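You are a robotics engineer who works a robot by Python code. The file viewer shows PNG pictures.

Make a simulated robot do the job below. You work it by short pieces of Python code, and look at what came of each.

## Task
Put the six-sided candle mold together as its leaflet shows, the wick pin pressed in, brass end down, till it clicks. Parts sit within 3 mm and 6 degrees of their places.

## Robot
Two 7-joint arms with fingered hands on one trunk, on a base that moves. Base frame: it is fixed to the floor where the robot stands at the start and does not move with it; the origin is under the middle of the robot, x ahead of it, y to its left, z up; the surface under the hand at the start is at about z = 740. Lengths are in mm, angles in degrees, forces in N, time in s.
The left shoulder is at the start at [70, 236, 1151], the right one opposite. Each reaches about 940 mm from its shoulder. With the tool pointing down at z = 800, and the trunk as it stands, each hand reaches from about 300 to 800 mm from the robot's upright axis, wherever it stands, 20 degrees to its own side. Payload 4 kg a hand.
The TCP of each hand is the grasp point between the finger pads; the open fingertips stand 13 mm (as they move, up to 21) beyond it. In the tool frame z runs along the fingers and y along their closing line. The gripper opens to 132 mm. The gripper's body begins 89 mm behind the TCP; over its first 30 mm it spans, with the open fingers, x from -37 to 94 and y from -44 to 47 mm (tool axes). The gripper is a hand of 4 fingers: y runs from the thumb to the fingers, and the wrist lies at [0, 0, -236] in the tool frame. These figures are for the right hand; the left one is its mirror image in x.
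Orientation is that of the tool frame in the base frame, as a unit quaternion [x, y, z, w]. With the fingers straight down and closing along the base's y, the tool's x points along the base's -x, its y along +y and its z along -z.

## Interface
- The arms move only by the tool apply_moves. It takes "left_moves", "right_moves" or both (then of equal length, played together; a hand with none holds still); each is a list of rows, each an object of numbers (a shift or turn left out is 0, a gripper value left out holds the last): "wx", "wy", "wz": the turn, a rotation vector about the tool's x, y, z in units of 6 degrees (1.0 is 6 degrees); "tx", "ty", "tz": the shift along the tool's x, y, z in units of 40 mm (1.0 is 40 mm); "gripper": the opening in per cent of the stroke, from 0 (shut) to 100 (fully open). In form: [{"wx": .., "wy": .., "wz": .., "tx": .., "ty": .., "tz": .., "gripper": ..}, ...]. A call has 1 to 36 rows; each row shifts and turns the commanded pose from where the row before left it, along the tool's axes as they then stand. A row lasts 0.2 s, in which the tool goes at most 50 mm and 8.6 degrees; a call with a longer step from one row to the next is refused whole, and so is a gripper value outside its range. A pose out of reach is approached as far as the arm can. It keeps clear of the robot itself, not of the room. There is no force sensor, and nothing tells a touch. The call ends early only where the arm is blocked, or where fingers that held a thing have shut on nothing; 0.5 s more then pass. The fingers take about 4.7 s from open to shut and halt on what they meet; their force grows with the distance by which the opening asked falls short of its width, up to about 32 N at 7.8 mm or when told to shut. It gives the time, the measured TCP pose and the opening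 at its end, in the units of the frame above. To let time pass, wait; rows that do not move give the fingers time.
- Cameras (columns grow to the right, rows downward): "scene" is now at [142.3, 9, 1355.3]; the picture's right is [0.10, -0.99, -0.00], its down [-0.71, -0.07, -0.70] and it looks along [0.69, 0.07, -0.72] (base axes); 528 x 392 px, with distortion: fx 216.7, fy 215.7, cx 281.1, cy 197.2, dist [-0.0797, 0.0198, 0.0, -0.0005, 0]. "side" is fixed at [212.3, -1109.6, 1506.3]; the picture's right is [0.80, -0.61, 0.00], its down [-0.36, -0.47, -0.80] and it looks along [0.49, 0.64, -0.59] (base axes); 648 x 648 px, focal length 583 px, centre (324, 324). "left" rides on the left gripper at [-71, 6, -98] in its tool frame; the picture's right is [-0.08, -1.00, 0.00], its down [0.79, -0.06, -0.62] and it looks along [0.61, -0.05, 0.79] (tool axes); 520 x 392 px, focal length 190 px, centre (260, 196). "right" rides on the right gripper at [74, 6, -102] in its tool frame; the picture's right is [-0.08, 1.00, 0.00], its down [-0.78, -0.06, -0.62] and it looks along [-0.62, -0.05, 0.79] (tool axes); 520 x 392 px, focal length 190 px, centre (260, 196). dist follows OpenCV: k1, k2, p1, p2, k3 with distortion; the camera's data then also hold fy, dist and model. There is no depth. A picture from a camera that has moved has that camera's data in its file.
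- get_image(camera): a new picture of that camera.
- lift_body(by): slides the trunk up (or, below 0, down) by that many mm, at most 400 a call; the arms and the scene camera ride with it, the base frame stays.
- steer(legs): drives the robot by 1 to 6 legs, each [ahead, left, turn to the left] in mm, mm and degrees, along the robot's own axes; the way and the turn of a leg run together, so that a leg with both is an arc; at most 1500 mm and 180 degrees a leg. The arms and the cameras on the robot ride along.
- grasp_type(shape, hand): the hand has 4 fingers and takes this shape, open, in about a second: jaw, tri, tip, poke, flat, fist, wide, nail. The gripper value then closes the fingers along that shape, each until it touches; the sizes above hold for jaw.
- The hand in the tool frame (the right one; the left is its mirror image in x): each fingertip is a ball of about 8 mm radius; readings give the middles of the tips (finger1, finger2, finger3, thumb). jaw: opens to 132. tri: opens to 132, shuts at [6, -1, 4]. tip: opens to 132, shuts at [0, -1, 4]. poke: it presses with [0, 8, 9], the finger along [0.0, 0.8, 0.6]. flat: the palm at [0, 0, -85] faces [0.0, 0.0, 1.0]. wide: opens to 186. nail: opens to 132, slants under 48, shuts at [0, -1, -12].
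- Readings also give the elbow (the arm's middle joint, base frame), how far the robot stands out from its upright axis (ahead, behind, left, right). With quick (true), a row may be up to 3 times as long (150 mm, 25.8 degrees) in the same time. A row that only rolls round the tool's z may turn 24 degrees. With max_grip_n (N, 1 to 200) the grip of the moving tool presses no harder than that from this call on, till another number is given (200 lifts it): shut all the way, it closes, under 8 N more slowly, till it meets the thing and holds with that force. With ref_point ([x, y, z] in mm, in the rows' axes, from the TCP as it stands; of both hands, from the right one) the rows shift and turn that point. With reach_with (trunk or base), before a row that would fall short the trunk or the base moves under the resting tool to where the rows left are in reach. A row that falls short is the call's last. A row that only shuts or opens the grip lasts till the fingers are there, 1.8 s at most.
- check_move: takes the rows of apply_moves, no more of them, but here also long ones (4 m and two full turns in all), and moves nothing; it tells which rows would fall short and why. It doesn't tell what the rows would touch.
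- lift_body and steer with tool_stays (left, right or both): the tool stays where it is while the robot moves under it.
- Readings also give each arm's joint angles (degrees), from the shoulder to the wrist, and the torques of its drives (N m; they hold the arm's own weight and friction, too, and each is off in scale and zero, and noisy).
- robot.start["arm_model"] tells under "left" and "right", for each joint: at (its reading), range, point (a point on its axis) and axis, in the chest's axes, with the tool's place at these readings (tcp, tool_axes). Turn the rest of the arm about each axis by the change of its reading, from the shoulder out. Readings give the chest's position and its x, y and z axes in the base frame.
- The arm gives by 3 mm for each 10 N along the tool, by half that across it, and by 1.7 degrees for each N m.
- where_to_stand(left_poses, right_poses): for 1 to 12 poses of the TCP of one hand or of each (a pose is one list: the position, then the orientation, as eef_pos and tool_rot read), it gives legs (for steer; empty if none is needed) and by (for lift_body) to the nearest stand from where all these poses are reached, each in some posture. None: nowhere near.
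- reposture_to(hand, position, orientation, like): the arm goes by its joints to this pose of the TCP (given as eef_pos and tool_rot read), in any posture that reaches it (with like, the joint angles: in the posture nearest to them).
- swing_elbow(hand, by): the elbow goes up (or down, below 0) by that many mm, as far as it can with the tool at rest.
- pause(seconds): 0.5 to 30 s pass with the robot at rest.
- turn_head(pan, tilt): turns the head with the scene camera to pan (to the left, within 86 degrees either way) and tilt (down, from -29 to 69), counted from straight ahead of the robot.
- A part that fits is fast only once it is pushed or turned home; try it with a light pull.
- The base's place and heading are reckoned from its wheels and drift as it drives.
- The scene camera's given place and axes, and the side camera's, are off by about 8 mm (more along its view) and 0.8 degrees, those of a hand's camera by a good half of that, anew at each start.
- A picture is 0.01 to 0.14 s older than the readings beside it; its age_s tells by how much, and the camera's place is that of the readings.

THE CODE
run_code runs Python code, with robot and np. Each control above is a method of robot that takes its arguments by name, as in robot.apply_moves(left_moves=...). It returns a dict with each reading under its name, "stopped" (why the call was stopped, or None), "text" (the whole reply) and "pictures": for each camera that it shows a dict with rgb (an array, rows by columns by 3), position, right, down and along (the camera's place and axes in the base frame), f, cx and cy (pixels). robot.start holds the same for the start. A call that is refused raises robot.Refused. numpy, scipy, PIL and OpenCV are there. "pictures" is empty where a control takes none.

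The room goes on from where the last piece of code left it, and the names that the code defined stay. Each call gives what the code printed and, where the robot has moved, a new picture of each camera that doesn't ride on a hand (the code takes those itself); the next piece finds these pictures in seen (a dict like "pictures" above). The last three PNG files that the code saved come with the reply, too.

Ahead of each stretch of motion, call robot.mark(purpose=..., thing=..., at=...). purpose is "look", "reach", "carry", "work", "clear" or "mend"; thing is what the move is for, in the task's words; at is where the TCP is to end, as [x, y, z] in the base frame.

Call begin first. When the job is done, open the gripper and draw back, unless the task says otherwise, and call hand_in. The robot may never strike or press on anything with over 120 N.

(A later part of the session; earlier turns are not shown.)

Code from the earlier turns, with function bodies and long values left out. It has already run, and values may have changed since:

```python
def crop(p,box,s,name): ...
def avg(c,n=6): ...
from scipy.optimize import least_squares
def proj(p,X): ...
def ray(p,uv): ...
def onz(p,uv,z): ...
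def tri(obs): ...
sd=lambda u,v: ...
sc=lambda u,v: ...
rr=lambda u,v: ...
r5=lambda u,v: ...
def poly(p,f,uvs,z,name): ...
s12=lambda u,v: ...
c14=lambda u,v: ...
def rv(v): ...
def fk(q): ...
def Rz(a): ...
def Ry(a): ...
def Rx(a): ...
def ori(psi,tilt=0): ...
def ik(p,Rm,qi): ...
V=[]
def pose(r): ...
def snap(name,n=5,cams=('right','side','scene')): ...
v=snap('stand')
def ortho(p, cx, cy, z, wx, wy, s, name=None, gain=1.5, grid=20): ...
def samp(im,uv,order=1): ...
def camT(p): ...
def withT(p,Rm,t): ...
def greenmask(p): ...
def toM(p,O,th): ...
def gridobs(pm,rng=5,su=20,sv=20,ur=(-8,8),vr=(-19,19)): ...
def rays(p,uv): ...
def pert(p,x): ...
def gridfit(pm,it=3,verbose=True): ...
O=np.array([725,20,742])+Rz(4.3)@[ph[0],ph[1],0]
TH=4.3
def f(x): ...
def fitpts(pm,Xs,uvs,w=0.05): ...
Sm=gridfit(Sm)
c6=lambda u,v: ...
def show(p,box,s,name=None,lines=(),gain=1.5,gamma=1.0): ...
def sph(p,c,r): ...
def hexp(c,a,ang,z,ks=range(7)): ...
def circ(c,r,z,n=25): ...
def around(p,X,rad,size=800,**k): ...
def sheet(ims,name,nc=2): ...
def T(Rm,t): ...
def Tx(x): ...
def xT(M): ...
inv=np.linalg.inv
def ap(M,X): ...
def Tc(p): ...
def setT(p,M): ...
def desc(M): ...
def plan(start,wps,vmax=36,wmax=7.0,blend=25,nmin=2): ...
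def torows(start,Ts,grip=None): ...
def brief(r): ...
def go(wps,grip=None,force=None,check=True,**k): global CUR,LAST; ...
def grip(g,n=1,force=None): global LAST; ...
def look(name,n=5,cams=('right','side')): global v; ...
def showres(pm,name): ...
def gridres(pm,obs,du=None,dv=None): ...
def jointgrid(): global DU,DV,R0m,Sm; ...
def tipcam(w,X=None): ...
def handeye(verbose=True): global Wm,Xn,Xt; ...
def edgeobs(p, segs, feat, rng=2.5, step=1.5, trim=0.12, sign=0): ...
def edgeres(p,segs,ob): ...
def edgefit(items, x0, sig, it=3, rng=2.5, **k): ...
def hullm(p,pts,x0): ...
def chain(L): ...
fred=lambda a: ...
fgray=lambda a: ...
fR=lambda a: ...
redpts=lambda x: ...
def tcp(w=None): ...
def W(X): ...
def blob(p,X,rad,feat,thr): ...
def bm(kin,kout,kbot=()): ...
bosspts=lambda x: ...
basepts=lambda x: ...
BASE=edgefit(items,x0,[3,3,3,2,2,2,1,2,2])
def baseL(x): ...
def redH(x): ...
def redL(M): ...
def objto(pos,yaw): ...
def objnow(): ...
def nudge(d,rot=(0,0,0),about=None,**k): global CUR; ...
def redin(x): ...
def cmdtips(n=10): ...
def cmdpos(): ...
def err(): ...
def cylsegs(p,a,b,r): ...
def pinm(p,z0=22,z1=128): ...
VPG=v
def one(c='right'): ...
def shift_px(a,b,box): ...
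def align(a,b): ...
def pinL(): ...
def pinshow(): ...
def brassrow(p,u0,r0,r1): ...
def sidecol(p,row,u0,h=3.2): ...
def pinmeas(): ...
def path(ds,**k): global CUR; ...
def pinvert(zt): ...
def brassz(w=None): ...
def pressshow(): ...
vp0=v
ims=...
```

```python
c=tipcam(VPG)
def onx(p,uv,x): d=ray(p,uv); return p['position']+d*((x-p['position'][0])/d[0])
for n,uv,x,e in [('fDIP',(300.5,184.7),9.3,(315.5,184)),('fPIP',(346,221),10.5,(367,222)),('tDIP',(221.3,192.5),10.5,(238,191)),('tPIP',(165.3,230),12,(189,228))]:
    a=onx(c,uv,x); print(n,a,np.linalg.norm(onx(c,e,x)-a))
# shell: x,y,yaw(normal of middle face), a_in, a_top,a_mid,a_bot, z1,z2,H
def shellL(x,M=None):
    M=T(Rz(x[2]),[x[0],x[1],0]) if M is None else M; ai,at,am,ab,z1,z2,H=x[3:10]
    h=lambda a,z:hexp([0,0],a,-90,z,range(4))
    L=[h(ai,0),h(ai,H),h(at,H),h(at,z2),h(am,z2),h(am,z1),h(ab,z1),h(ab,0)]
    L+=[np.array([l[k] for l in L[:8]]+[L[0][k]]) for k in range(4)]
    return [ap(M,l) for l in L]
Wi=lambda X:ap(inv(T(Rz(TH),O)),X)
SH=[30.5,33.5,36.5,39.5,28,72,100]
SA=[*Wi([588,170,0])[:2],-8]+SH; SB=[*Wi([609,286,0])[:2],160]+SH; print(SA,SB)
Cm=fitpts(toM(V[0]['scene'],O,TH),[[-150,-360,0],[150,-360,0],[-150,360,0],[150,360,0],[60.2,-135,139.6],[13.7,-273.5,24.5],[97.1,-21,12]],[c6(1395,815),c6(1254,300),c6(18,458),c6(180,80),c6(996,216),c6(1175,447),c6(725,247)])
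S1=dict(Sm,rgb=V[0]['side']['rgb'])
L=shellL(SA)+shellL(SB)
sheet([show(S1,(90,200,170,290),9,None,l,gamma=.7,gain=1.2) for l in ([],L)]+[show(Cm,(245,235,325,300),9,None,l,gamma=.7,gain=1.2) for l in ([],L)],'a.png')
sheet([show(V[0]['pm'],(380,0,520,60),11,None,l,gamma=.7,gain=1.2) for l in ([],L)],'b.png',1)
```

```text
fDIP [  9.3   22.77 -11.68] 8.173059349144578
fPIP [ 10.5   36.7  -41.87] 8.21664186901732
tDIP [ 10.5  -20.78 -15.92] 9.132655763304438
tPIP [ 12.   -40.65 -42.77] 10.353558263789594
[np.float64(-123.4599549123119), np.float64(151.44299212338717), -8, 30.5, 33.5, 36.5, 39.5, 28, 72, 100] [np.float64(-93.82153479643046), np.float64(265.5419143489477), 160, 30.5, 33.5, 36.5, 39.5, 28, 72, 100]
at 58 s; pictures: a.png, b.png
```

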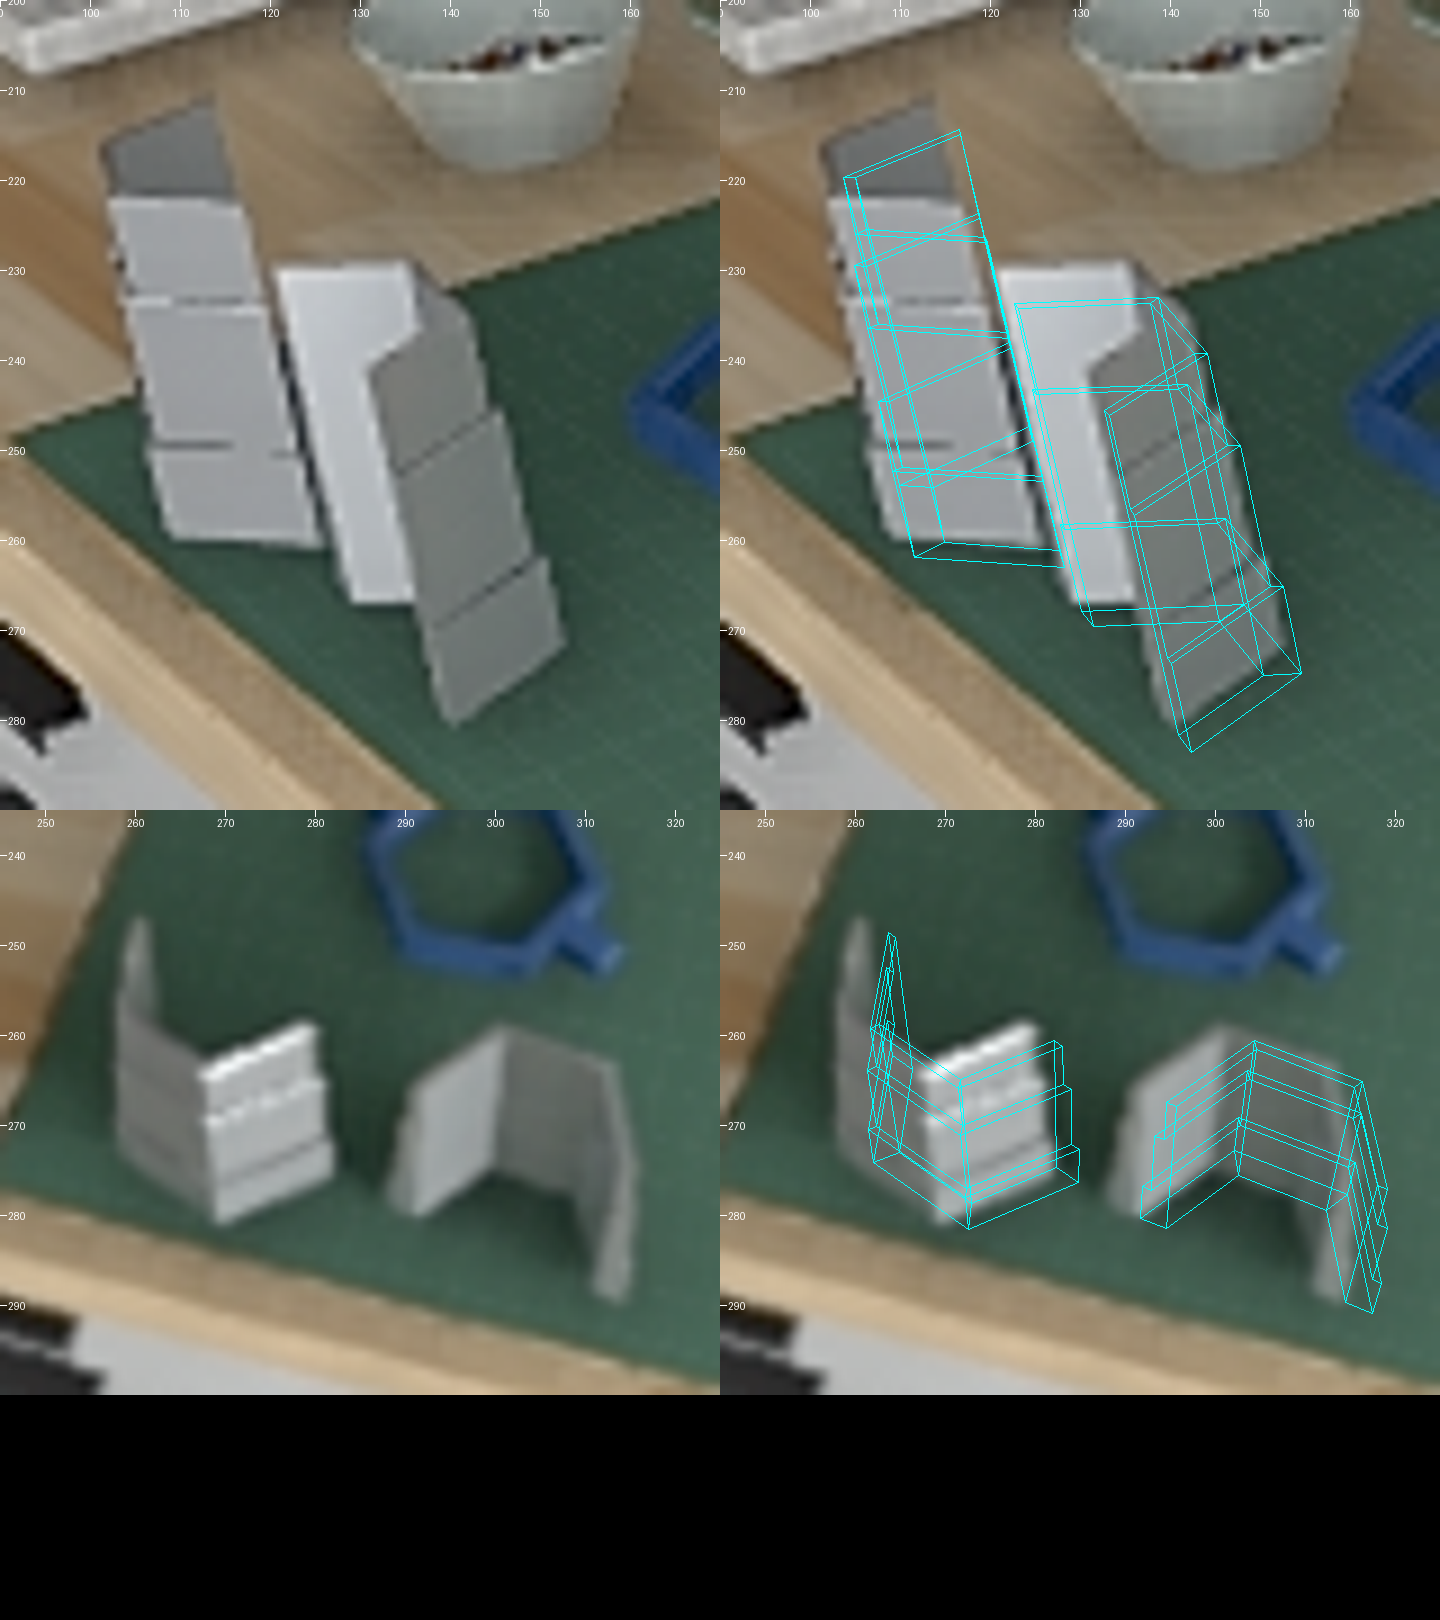

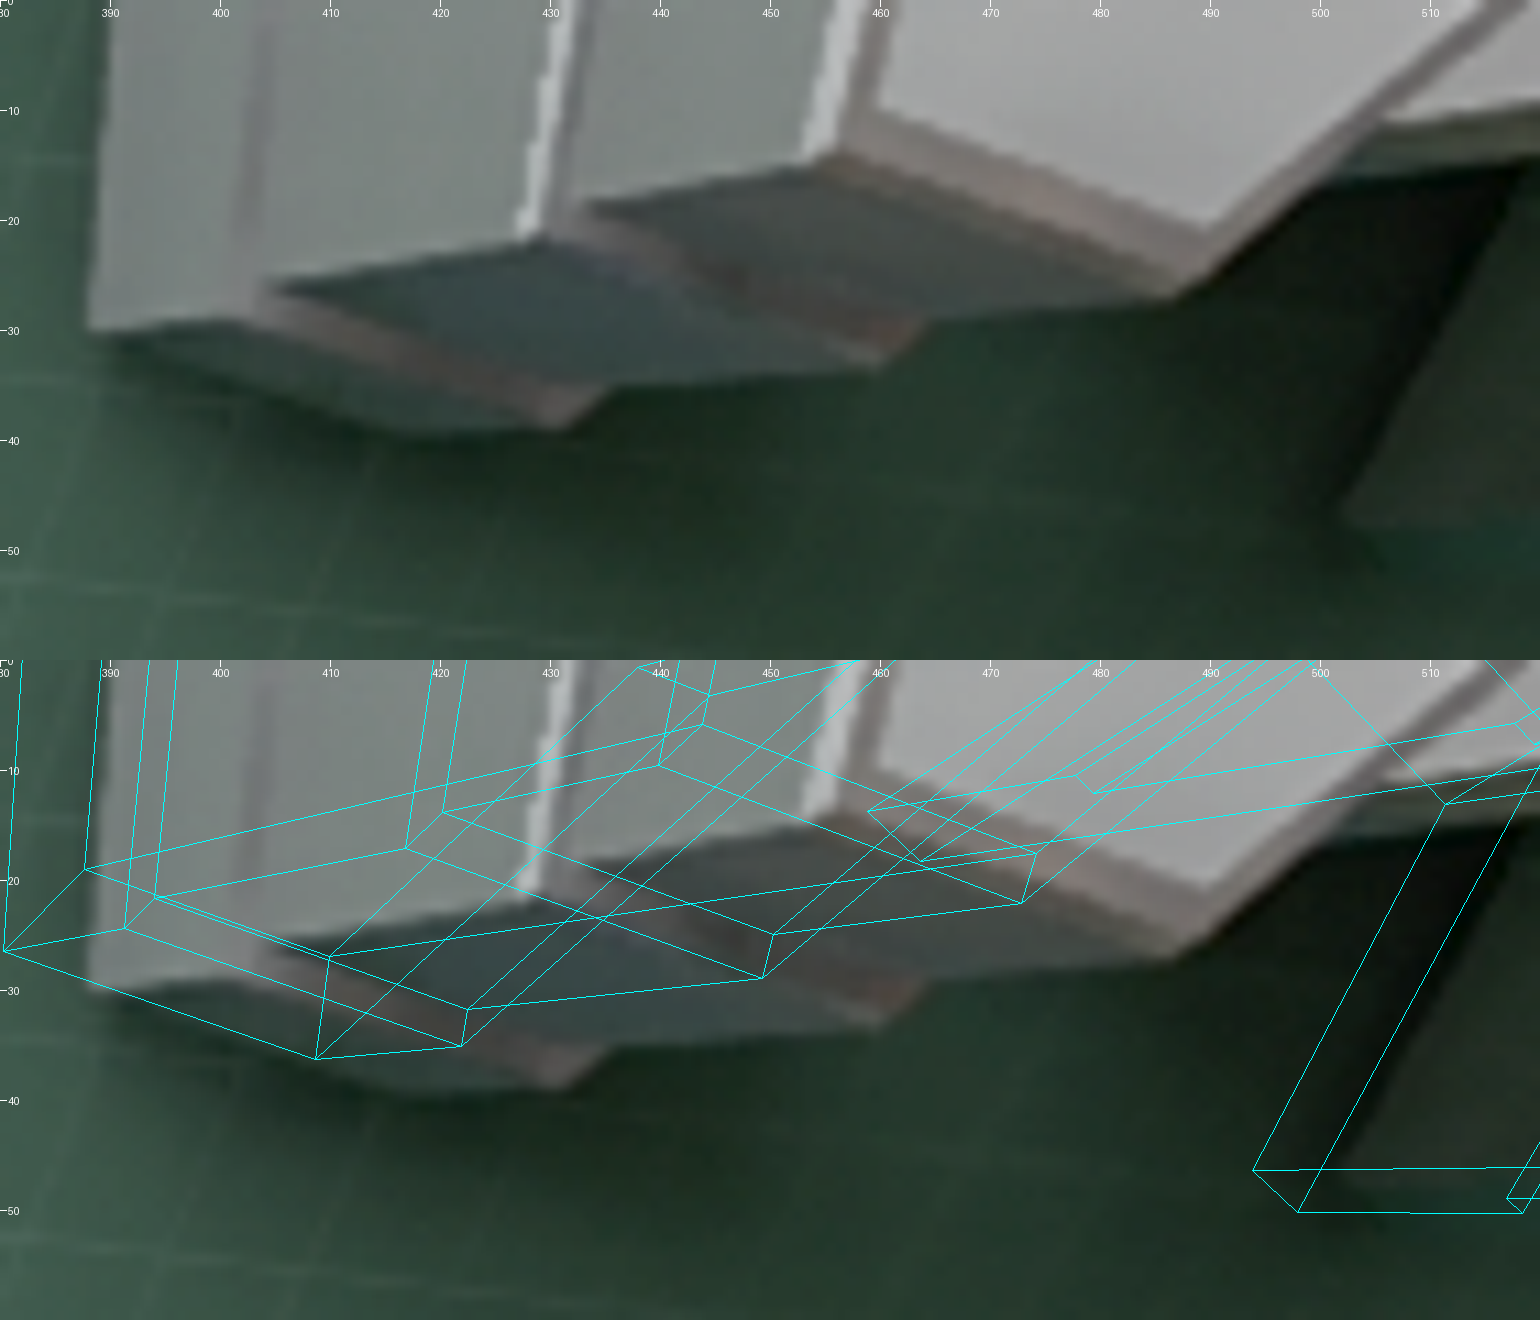

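```python
f0=lambda u,v_:(380+u/11,v_/11); fs=lambda u,v_:(90+u/9,200+v_/9); fc=lambda u,v_:(245+u/9,235+(v_-810)/9)
SO=[(0,V[0]['pm'],1,l,f0(*uv),1) for l,uv in [(7,(88,331)),(6,(240,318)),(5,(268,290)),(4,(532,240)),(3,(580,205)),(2,(822,155)),(1,(878,108))]]
SO+=[(0,V[0]['pm'],2,l,f0(*uv),1) for l,uv in [(6,(562,430)),(5,(612,388)),(4,(880,367)),(3,(928,320)),(2,(1185,293)),(1,(1203,232))]]
SO+=[(0,Sm,k,l,fs(*uv),1) for k,l,uv in [(0,7,(455,728)),(0,2,(372,372)),(1,7,(565,643)),(1,6,(545,558)),(1,4,(500,408)),(1,2,(470,313)),(2,2,(408,260)),(3,2,(275,266)),(3,0,(352,603))]]
SO+=[(1,Sm,k,l,fs(*uv),1) for k,l,uv in [(0,2,(212,98)),(1,2,(98,147)),(2,2,(108,199)),(3,2,(243,203)),(3,7,(323,548)),(2,7,(168,538))]]
SO+=[(s,Cm,k,l,fc(*uv),.6) for s,k,l,uv in [(1,0,2,(138,915)),(1,2,2,(200,1078)),(1,3,2,(315,1024)),(1,2,7,(218,1224)),(1,3,7,(335,1178)),(0,3,2,(410,1083)),(0,2,2,(503,1022)),(0,1,2,(618,1063)),(0,0,7,(628,1303)),(0,3,7,(385,1208))]]
def fitshells():
    global SA,SB,SH
    def f(x):
        Ls=[shellL(np.r_[x[:3],x[6:]]),shellL(np.r_[x[3:6],x[6:]])]
        return np.concatenate([w*(proj(p,Ls[s][l][k])[0]-uv) for s,p,k,l,uv,w in SO])
    s=least_squares(f,np.r_[SA[:3],SB[:3],SH],loss='soft_l1',f_scale=.5); x=s.x; SA,SB,SH=np.r_[x[:3],x[6:]],np.r_[x[3:6],x[6:]],x[6:]; print(SA,SB,np.median(abs(s.fun)),abs(s.fun).max())
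fitshells()
def fingerballs(op=0):
    F=[([0,9,5],8),([0,22.8,-11.7],10.5),([0,36.7,-41.9],12),([0,28,-89],12)]; Tb=[([0,-12,4],9.5),([0,-20.8,-15.9],12),([0,-40.7,-42.8],13.5),([0,-28,-89],13.5)]
    out=[]
    for ch,sg in ((F,1),(Tb,-1)):
        B=[];w=[1,.8,.5,0]
        for i in range(3):
            for s in np.linspace(0,1,10): B.append([*((np.array(ch[i][0])+[0,sg*op*w[i],0])*(1-s)+s*(np.array(ch[i+1][0])+[0,sg*op*w[i+1],0])),ch[i][1]*(1-s)+s*ch[i+1][1]])
        out.append(np.array(B))
    return out
def wallpts(ks,H):
    P_=[]
    for a in (SH[0],SH[1]):
        h=hexp([0,0],a,0,0)
        for k in ks:
            for s in np.linspace(0,1,20):
                for z in np.arange(H-25,H+.1,2.5): P_.append(h[k]*(1-s)+s*h[k+1]+[0,0,z])
    return np.array(P_)
H=SH[6]; pinp=np.c_[np.zeros((60,2)),np.linspace(80,138,60)]
def clr(B,P_): return (np.linalg.norm(B[:,None,:3]-P_[None],axis=2)-B[:,3:]).min()
for side in (-1,1):
    print('side',side,'(inner = %s)'%('finger' if side<0 else 'thumb'))
    for tilt in (0,15,25,35,45):
        row=[]
        for s_ in (0,4,8):
            Rg=ori(0,tilt); pinch=np.array([-s_,side*(SH[0]+SH[1])/2,H-10]); M=T(Rg,pinch-Rg@[0,-1,4.5]); cs=[]
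            for op in (0,5):
                B=fingerballs(op)[0 if side<0 else 1]; B=np.c_[ap(M,B[:,:3]),B[:,3]]
                cs.append((clr(B,pinp)-2.8,clr(B,wallpts([k for k in range(6) if k!=(1 if side>0 else 4)],H))))
            row.append(np.min(cs,0).round(1))
        print(tilt,row)
```

```text
[-121.14  164.25   -7.66   30.16   33.69   37.02   39.98   32.19   75.93
  105.1 ] [-93.94 279.08 160.39  30.16  33.69  37.02  39.98  32.19  75.93 105.1 ] 0.2964400293886825 2.488777175515338
side -1 (inner = finger)
0 [array([-13.7,  11.3]), array([-10.1,   7.7]), array([-6.2,  4.3])]
15 [array([-7.7, 11.2]), array([-4.1,  7.9]), array([-0.4,  4.4])]
25 [array([-5.3, 10.1]), array([-1.7,  6.6]), array([2.1, 3.2])]
35 [array([-3.1,  7.5]), array([0.4, 4.3]), array([3.9, 1.1])]
45 [array([-1.5,  4. ]), array([1.8, 1.1]), array([ 5.1, -1.8])]
side 1 (inner = thumb)
0 [array([-15.2,  10.2]), array([-11.6,   6.8]), array([-7.7,  3.3])]
15 [array([-7.4,  8.7]), array([-3.6,  5.2]), array([0.2, 1.8])]
25 [array([-3.4,  6.4]), array([0.2, 3.1]), array([ 3.5, -0.2])]
35 [array([-0.8,  3.5]), array([2. , 0.4]), array([ 4.9, -2.6])]
45 [array([0.5, 0.4]), array([ 3. , -2.7]), array([ 5.4, -5.6])]
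at 58 s; pictures: none, as the robot has not moved
```

```python
def shellgrip(S_,flip,z=97.5,d=27.1):
    n=np.array([np.cos(np.radians(S_[2])),np.sin(np.radians(S_[2])),0]); Rg=ori(S_[2]-(180 if flip else 0)); return T(Rg,np.array([S_[0],S_[1],z])+d*n)
G=shellgrip(SB,True); print(desc(G))
robot.mark(purpose='clear',thing='wick pin',at=W([14,-272,185]))
grip(20,force=200)
CUR=T(ori(0),cmdpos())
robot.mark(purpose='reach',thing='first shell half of the mold',at=W(G[:3,3]))
Ts=plan(CUR,[T(ori(0),[14,-272,200]),T(G[:3,:3],G[:3,3]+[0,-10,80]),T(G[:3,:3],G[:3,3]+[0,0,45])],vmax=44,blend=28)
rows=torows(CUR,Ts,49); n=len(rows)
wl=np.array([1,2,3,3,3,3,2,1.]); wl/=wl.sum()
lrows=[dict(ty=float(220/40*a),tz=float(30/40*a),tx=float(20/40*a)) for a in wl]+[dict(tx=0.)]*(n-8)
c=robot.check_move(right_moves=rows,left_moves=lrows); print(n,c['text'])
if c['text'].startswith('every row is in reach'):
    LAST=robot.apply_moves(right_moves=rows,left_moves=lrows); CUR=Ts[-1]; brief(LAST)
    look('above B'); err()
    show(v['pm'],(0,0,520,260),3,'a.png',gamma=.7,gain=1.2)
    show(v['pm'],(180,90,350,240),7,'b.png',shellL(SB),gamma=.7,gain=1.2)
```

```text
pos [-119.47  288.17   97.5 ] psi -19.61 tilt -0.00 roll 0.00
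t 59.8 stopped None pos [760.0, -244.1, 836.6] gap 24.2 tips [[23.0, 101.5, -11.1], [-0.4, 21.8, 6.6], [-23.6, 102.1, -12.2], [0.5, -23.4, 3.9]] 
 q [99.6, 65.2, -121.6, 90.6, -66.8, 3.8, 34.9] tq [20.22, -3.83, 8.18, -1.18, 0.04, -0.39, -0.19] chest [168.0, 89.0, 1247.7]
18 left hand would fall short: row 7, 8 (row 7: joint 3, 5 at its end (1 is at the shoulder); short by 26.0 mm and 0.0 degrees; another posture of the arm reaches the last pose; with reach_with the robot looks for a place from which the rows are in reach)
left fingertips at the last pose, as now bent (base frame): [[473.0, 677.0, 1136.0], [451.0, 671.0, 1136.0], [429.0, 666.0, 1136.0], [488.0, 526.0, 1137.0]]
right fingertips at the last pose, as now bent (base frame): [[587.0, 408.0, 904.0], [589.0, 325.0, 886.0], [632.0, 396.0, 904.0], [577.0, 281.0, 887.0]]
at 60 s; pictures: scene, side
```

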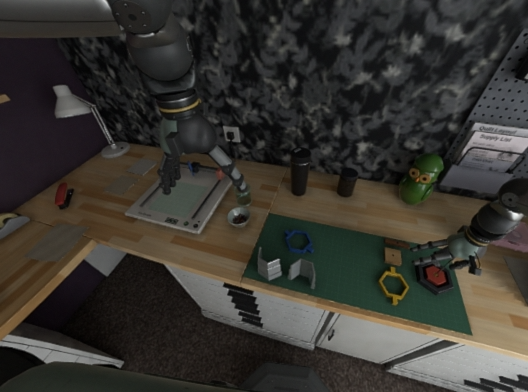

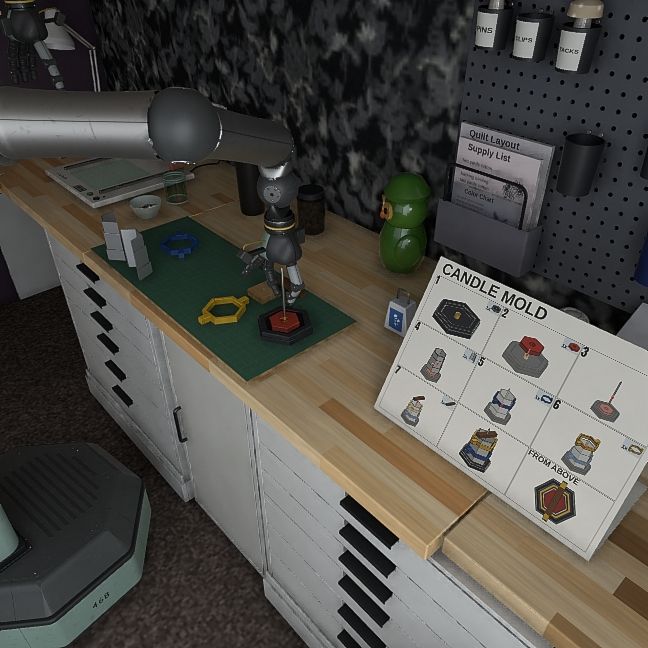

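```python
for (tx,ty,tz) in [(0,220,110),(-30,220,130),(-40,200,160)]:
    lrows=[dict(ty=float(ty/40*a),tz=float(tz/40*a),tx=float(tx/40*a)) for a in wl]+[dict(tx=0.)]*(n-8)
    c=robot.check_move(right_moves=rows,left_moves=lrows); print(n,c['text'])
    if c['text'].startswith('every row is in reach'): break
if c['text'].startswith('every row is in reach'):
    LAST=robot.apply_moves(right_moves=rows,left_moves=lrows); CUR=Ts[-1]; brief(LAST)
    look('above B'); err()
    show(v['pm'],(0,0,520,260),3,'a.png',gamma=.7,gain=1.2)
    show(v['pm'],(180,90,350,240),7,'b.png',shellL(SB),gamma=.7,gain=1.2)
```

```text
18 every row is in reach
left fingertips at the last pose, as now bent (base frame): [[492.0, 682.0, 1056.0], [470.0, 676.0, 1056.0], [448.0, 670.0, 1056.0], [507.0, 531.0, 1057.0]]
right fingertips at the last pose, as now bent (base frame): [[587.0, 408.0, 904.0], [589.0, 325.0, 886.0], [632.0, 396.0, 904.0], [577.0, 281.0, 887.0]]
t 64.6 stopped None pos [579.7, 303.8, 894.2] gap 64.4 tips [[23.0, 101.5, -11.9], [-0.6, 39.1, 4.9], [-23.6, 102.1, -12.2], [0.2, -42.5, 4.1]] 
 q [101.1, -7.2, -110.8, 87.5, -68.1, 11.6, 124.3] tq [25.65, 2.36, 8.56, -2.64, 0.03, -0.5, -0.16] chest [167.0, 93.6, 1249.3]
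grid n 110 med res px 0.043
vs guess [ 1.39  0.08  0.97  0.18 -0.02 -0.05]
tcp by grid pos [-122.27  288.82  144.73] psi -19.47 tilt -0.07 roll 0.12 | cam in tool [-0.39 -1.36  0.4   0.17  0.07  0.09]
actual-cmd [-2.76  0.53  1.84]
at 65 s; pictures: scene, side, a.png, b.png
```

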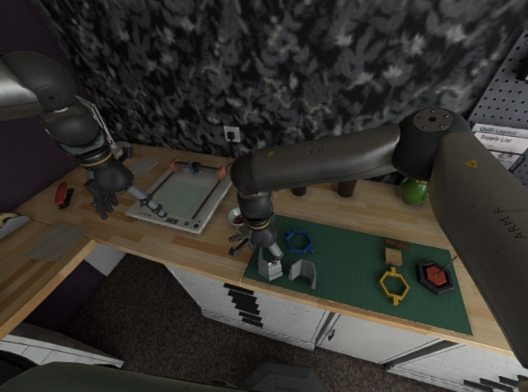

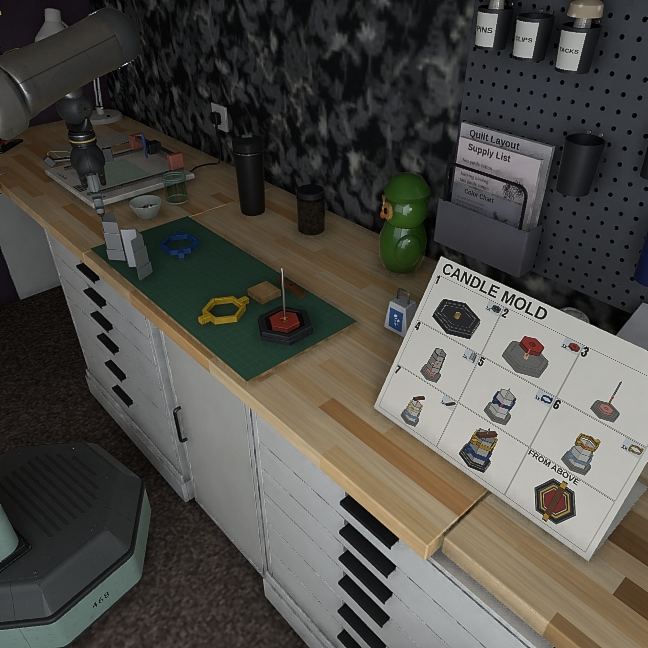

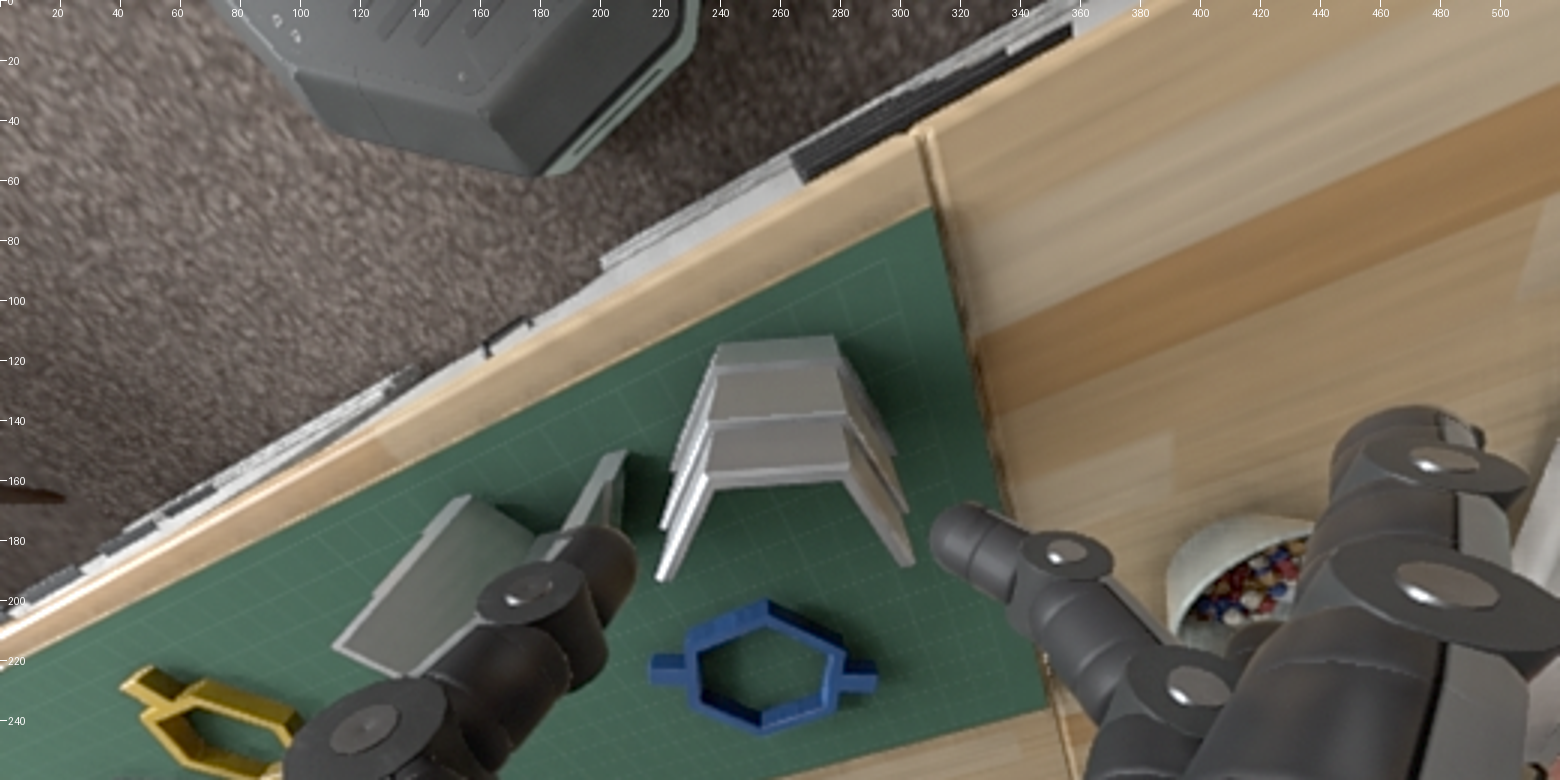

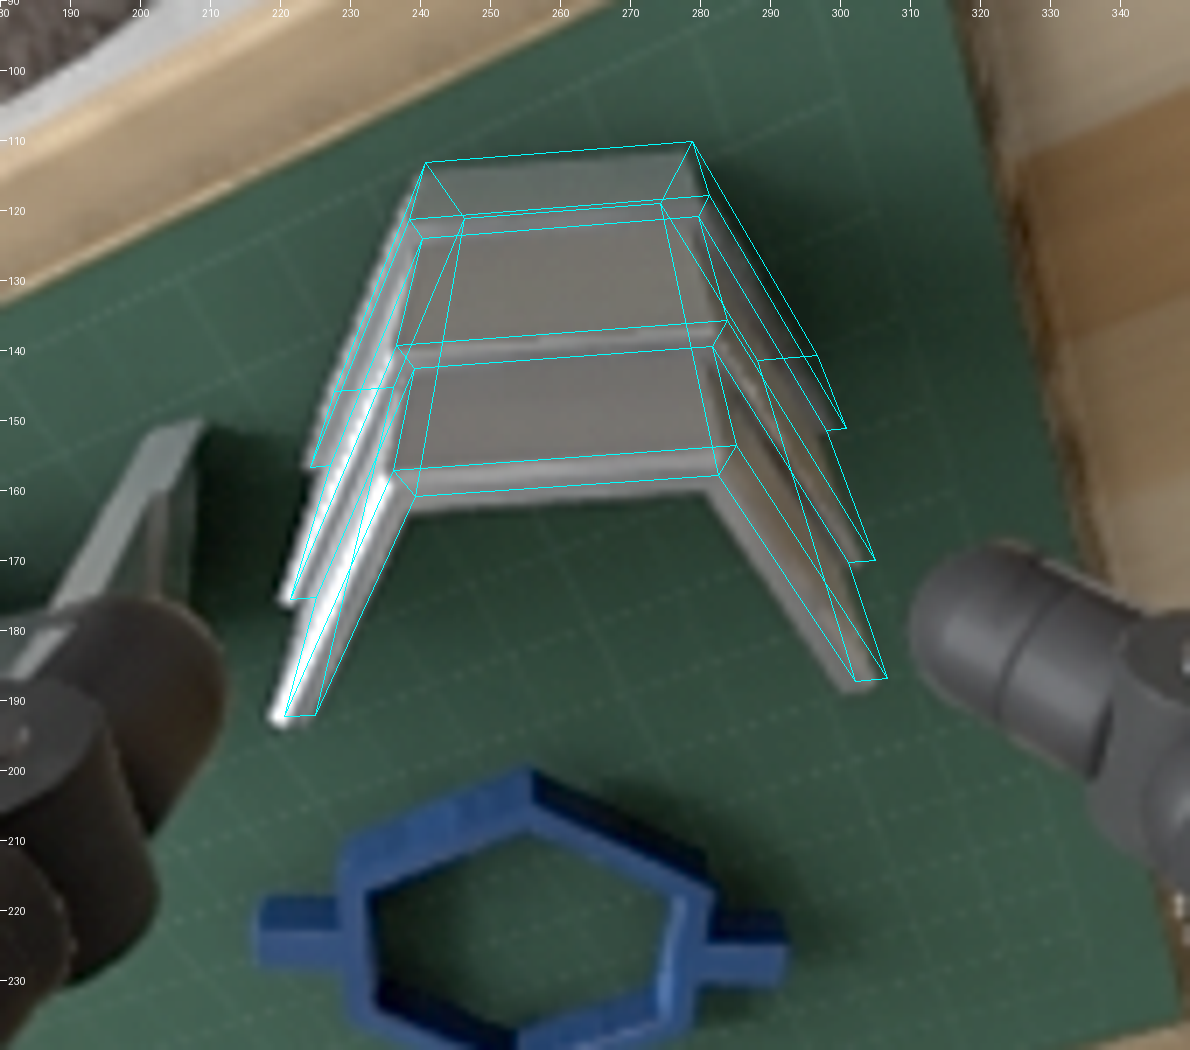

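```python
jointgrid()
f7=lambda u,v_:(180+u/7,90+v_/7); VB=v
SO+=[(1,v['pm'],k,l,f7(*uv),1.5) for k,l,uv in [(1,7,(688,150)),(1,1,(707,491)),(2,7,(420,168)),(2,1,(408,515)),(0,2,(878,689)),(0,1,(843,692)),(0,4,(866,567)),(3,2,(268,725)),(3,1,(305,725)),(3,4,(279,604)),(3,6,(302,471))]]
SO+=[(0,v['pm'],3,7,f7(205,420),1),(0,v['pm'],3,0,f7(150,428),1),(0,v['pm'],0,0,(471/3,495/3),.7),(0,v['pm'],0,2,(331/3,648/3),.7)]
fitshells()
show(v['pm'],(100,90,320,240),7,'b.png',shellL(SB)+shellL(SA),gamma=.7,gain=1.2)
G=shellgrip(SB,True); print(desc(G)); e=err()
CUR=tcp()
go([T(G[:3,:3],G[:3,3]+0.4*e+[0,0,25]),T(G[:3,:3],G[:3,3]+0.4*e)],grip=45,vmax=16,blend=8,check=False)
look('at B'); err(); print('shell centre in tool',ap(inv(tcp()),[SB[0],SB[1],93]))
show(v['pm'],(160,110,370,270),7,'a.png',shellL(SB),gamma=.7,gain=1.2)
```

```text
[[-0.01  0.08  0.02 -0.01 -0.   -0.  ]
 [-0.07  0.04 -0.02 -0.   -0.02 -0.  ]
 [ 0.04  0.02  0.03 -0.    0.02 -0.  ]
 [ 0.03  0.03  0.02 -0.01  0.01 -0.  ]
 [ 0.    0.02 -0.   -0.    0.   -0.  ]
 [ 0.05 -0.01  0.05 -0.    0.01  0.01]
 [ 0.03 -0.05  0.05  0.01  0.01  0.01]
 [ 0.04 -0.05  0.06  0.01  0.02  0.01]
 [ 0.03 -0.05  0.05  0.01  0.01  0.01]
 [ 0.03 -0.06  0.05  0.01  0.01  0.01]
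 [ 0.02  0.03  0.05 -0.01  0.01 -0.  ]
 [-0.05  0.01 -0.   -0.   -0.01 -0.  ]
 [-0.06  0.02 -0.   -0.   -0.02 -0.  ]
 [-0.05  0.02 -0.   -0.   -0.01 -0.  ]
 [ 0.02  0.02  0.03 -0.    0.01 -0.  ]
 [-0.05  0.01 -0.   -0.   -0.01 -0.  ]
 [-0.02  0.02  0.02 -0.   -0.   -0.  ]
 [ 0.08 -0.06  0.04  0.    0.01  0.01]
 [ 0.06 -0.03  0.04  0.    0.01  0.01]
 [ 0.09 -0.05  0.05  0.    0.02  0.01]
 [ 0.08 -0.05  0.05  0.    0.02  0.01]
 [ 0.09 -0.03  0.06  0.    0.02  0.01]
 [ 0.07 -0.03  0.07  0.    0.02  0.01]
 [ 0.08  0.04  0.08 -0.02  0.03 -0.  ]
 [ 0.06 -0.    0.07 -0.01  0.02 -0.  ]
 [ 0.08  0.05  0.09 -0.02  0.03 -0.  ]
 [ 0.08 -0.03  0.06  0.    0.02  0.01]
 [ 0.12 -0.01  0.08 -0.    0.04  0.01]
 [-0.1  -0.06 -0.05  0.01 -0.02  0.01]
 [ 0.5  -0.8  -0.04  0.03  0.02  0.02]
 [ 0.01  0.17  0.14 -0.02  0.01 -0.01]]
[ 0.   -0.03 -0.02  0.27  0.33 -0.12 -0.15 -0.16 -0.16 -0.16  0.36  0.34
  0.34 -0.12 -0.13 -0.18 -0.  ] [ 0.    0.    0.21  0.09 -0.02 -0.16 -0.34  0.25 -0.05  0.04 -0.3   0.11
  0.07 -0.04 -0.1  -0.26  0.32  0.05 -0.14 -0.44  0.35  0.28  0.   -0.16
 -0.29  0.43  0.15 -0.13 -0.42  0.34  0.25  0.01 -0.17 -0.16  0.33  0.1
 -0.16  0.    0.  ] [np.float64(0.035), np.float64(0.042), np.float64(0.075), np.float64(0.084), np.float64(0.051), np.float64(0.063), np.float64(0.04), np.float64(0.05), np.float64(0.045), np.float64(0.051), np.float64(0.035), np.float64(0.035), np.float64(0.034), np.float64(0.033), np.float64(0.038), np.float64(0.035), np.float64(0.039), np.float64(0.048), np.float64(0.052), np.float64(0.052), np.float64(0.052), np.float64(0.052), np.float64(0.053), np.float64(0.051), np.float64(0.056), np.float64(0.056), np.float64(0.056), np.float64(0.051), np.float64(0.031), np.float64(0.038), np.float64(0.045)]
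[-121.18  164.02   -7.6    30.03   33.86   37.16   39.99   32.47   76.03
  105.58] [-93.53 277.32 159.9   30.03  33.86  37.16  39.99  32.47  76.03 105.58] 0.3038177653874442 2.470511012790496
pos [-118.98  286.63   97.5 ] psi -20.10 tilt -0.00 roll 0.00
actual-cmd [-2.83  0.48  1.8 ]
t 66.6 stopped None pos [585.1, 302.1, 843.7] gap 59.2 tips [[22.7, 100.6, -11.4], [0.8, 36.4, 4.6], [-23.0, 101.5, -10.3], [0.2, -38.3, 2.8]] 
 q [95.7, -8.3, -114.3, 83.5, -65.6, 8.3, 122.7] tq [26.27, 1.21, 8.25, -1.77, 0.12, -0.5, -0.17] chest [167.1, 93.8, 1249.3]
grid n 95 med res px 0.045
vs guess [-1.08 -0.66  0.99 -0.08 -0.02 -0.04]
tcp by grid pos [-117.38  286.76   95.5 ] psi -20.45 tilt -0.07 roll -0.07 | cam in tool [-0.02 -0.27 -1.99 -0.03  0.09  0.16]
actual-cmd [-0.04  1.06 -0.73]
shell centre in tool [-25.65  -0.52   2.47]
at 67 s; pictures: scene, side, b.png, a.png
```

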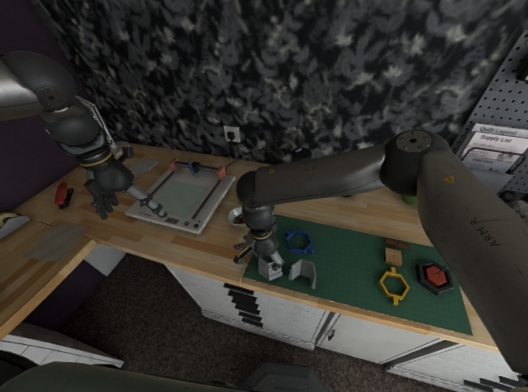

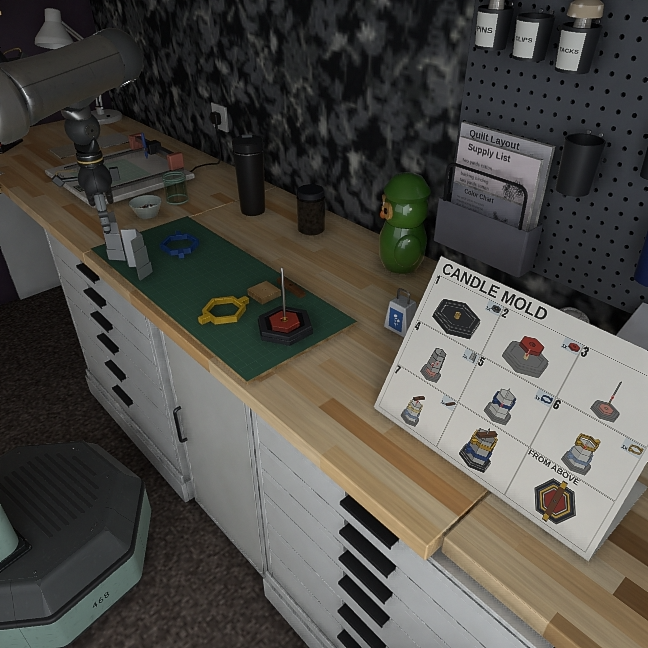

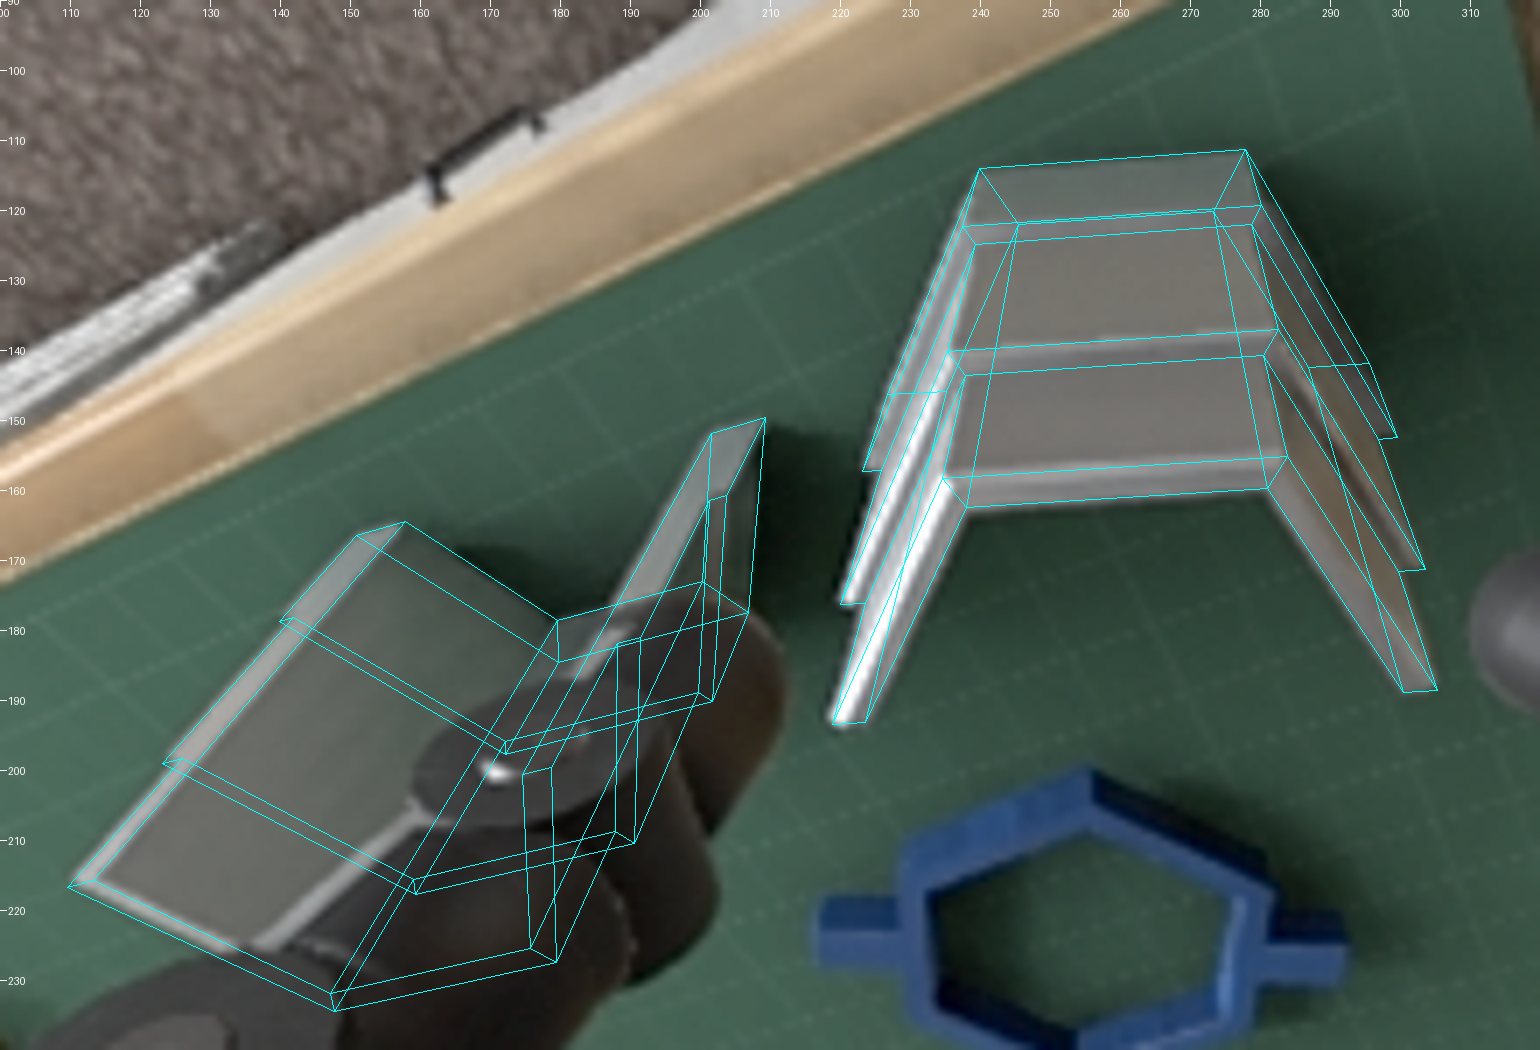

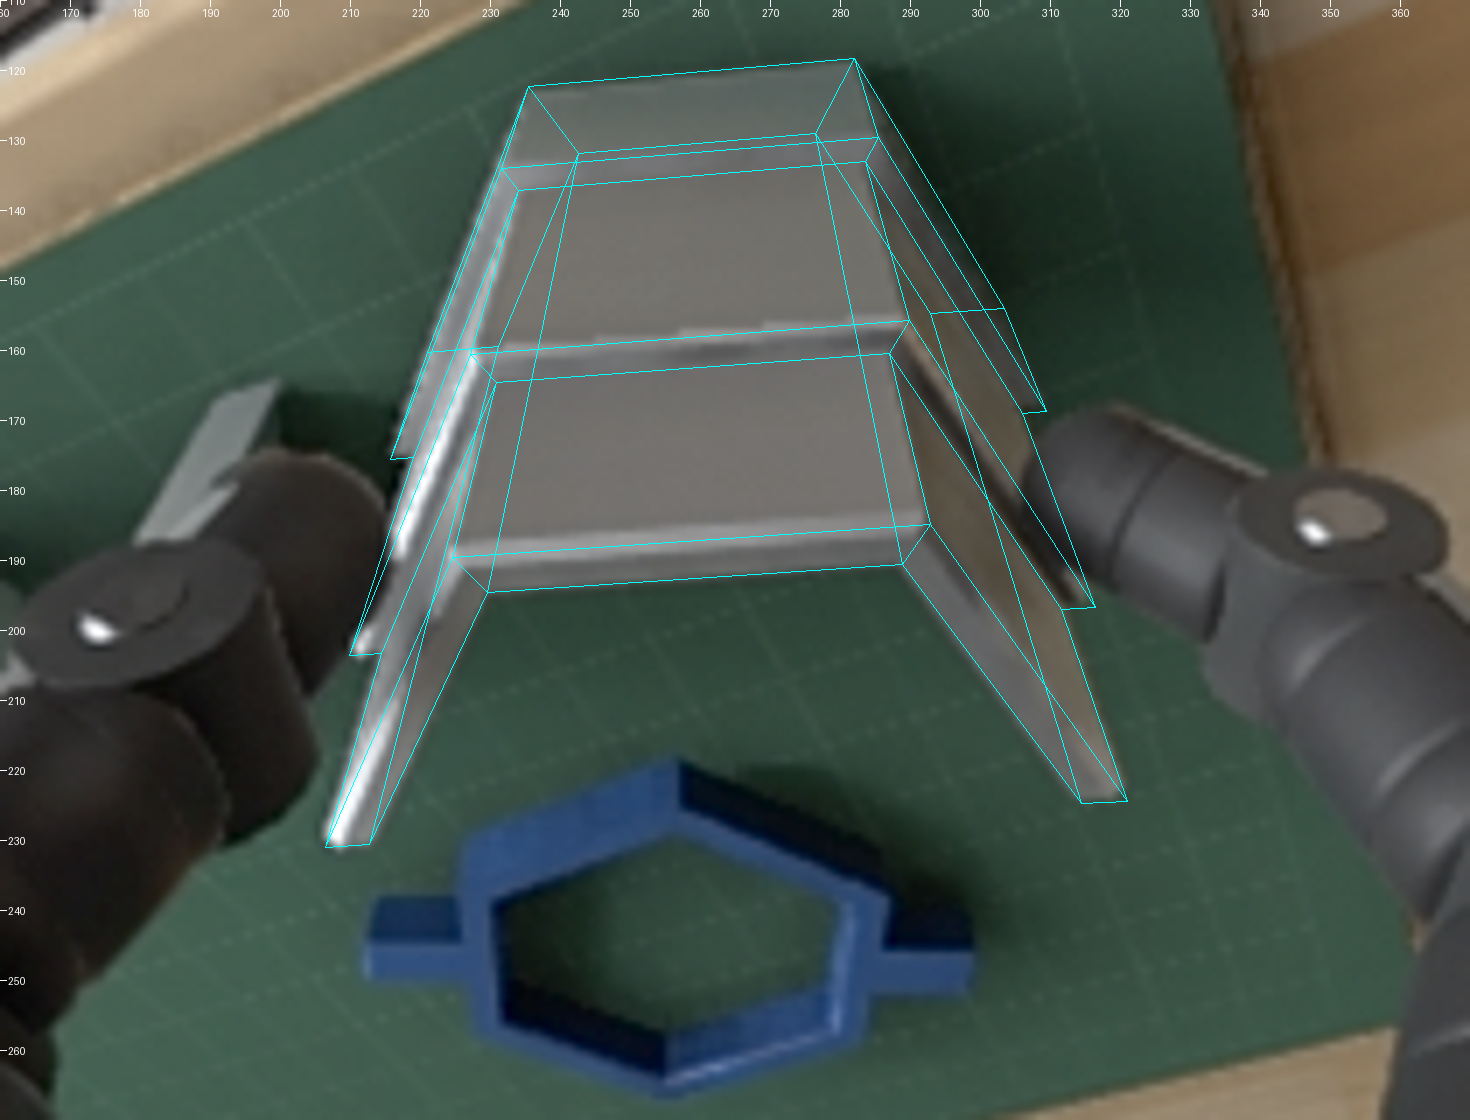

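```python
path([tcp()[:3,:3]@[1.0,0,-2]])
LAST=robot.apply_moves(right_moves=[{'gripper':32.5}],max_grip_n=7); brief(LAST)
look('B gripped',n=3); print('shell centre in tool',ap(inv(tcp()),[SB[0],SB[1],93]))
show(v['pm'],(160,110,370,270),7,'a.png',shellL(SB),gamma=.7,gain=1.2)
```

```text
t 67.3 stopped None pos [585.5, 302.1, 847.1] gap 59.2 tips [[22.7, 100.6, -11.4], [0.8, 36.4, 4.6], [-23.0, 101.5, -10.3], [0.2, -38.3, 2.8]] 
 q [95.9, -8.2, -114.2, 83.6, -65.7, 8.3, 122.7] tq [25.45, 1.61, 8.17, -1.91, 0.07, -0.26, -0.12] chest [167.0, 93.8, 1249.3]
t 68.6 stopped None pos [585.4, 302.3, 847.0] gap 36.2 tips [[22.5, 90.7, -2.8], [0.3, 20.5, 3.1], [-23.0, 91.6, -3.3], [-0.7, -27.5, 2.2]] 
 q [95.9, -8.3, -114.2, 83.6, -65.7, 8.4, 122.7] tq [25.55, 1.97, 8.35, -1.95, 0.08, -0.56, -0.08] chest [167.0, 94.0, 1249.3]
grid n 66 med res px 0.04
vs guess [-0.02 -0.01 -0.87  0.07 -0.07  0.06]
tcp by grid pos [-117.12  287.02   97.16] psi -20.45 tilt -0.09 roll -0.08 | cam in tool [-0.63 -0.09  0.25 -0.04  0.04  0.06]
shell centre in tool [-25.5   -0.85   4.12]
at 69 s; pictures: scene, side, a.png
```

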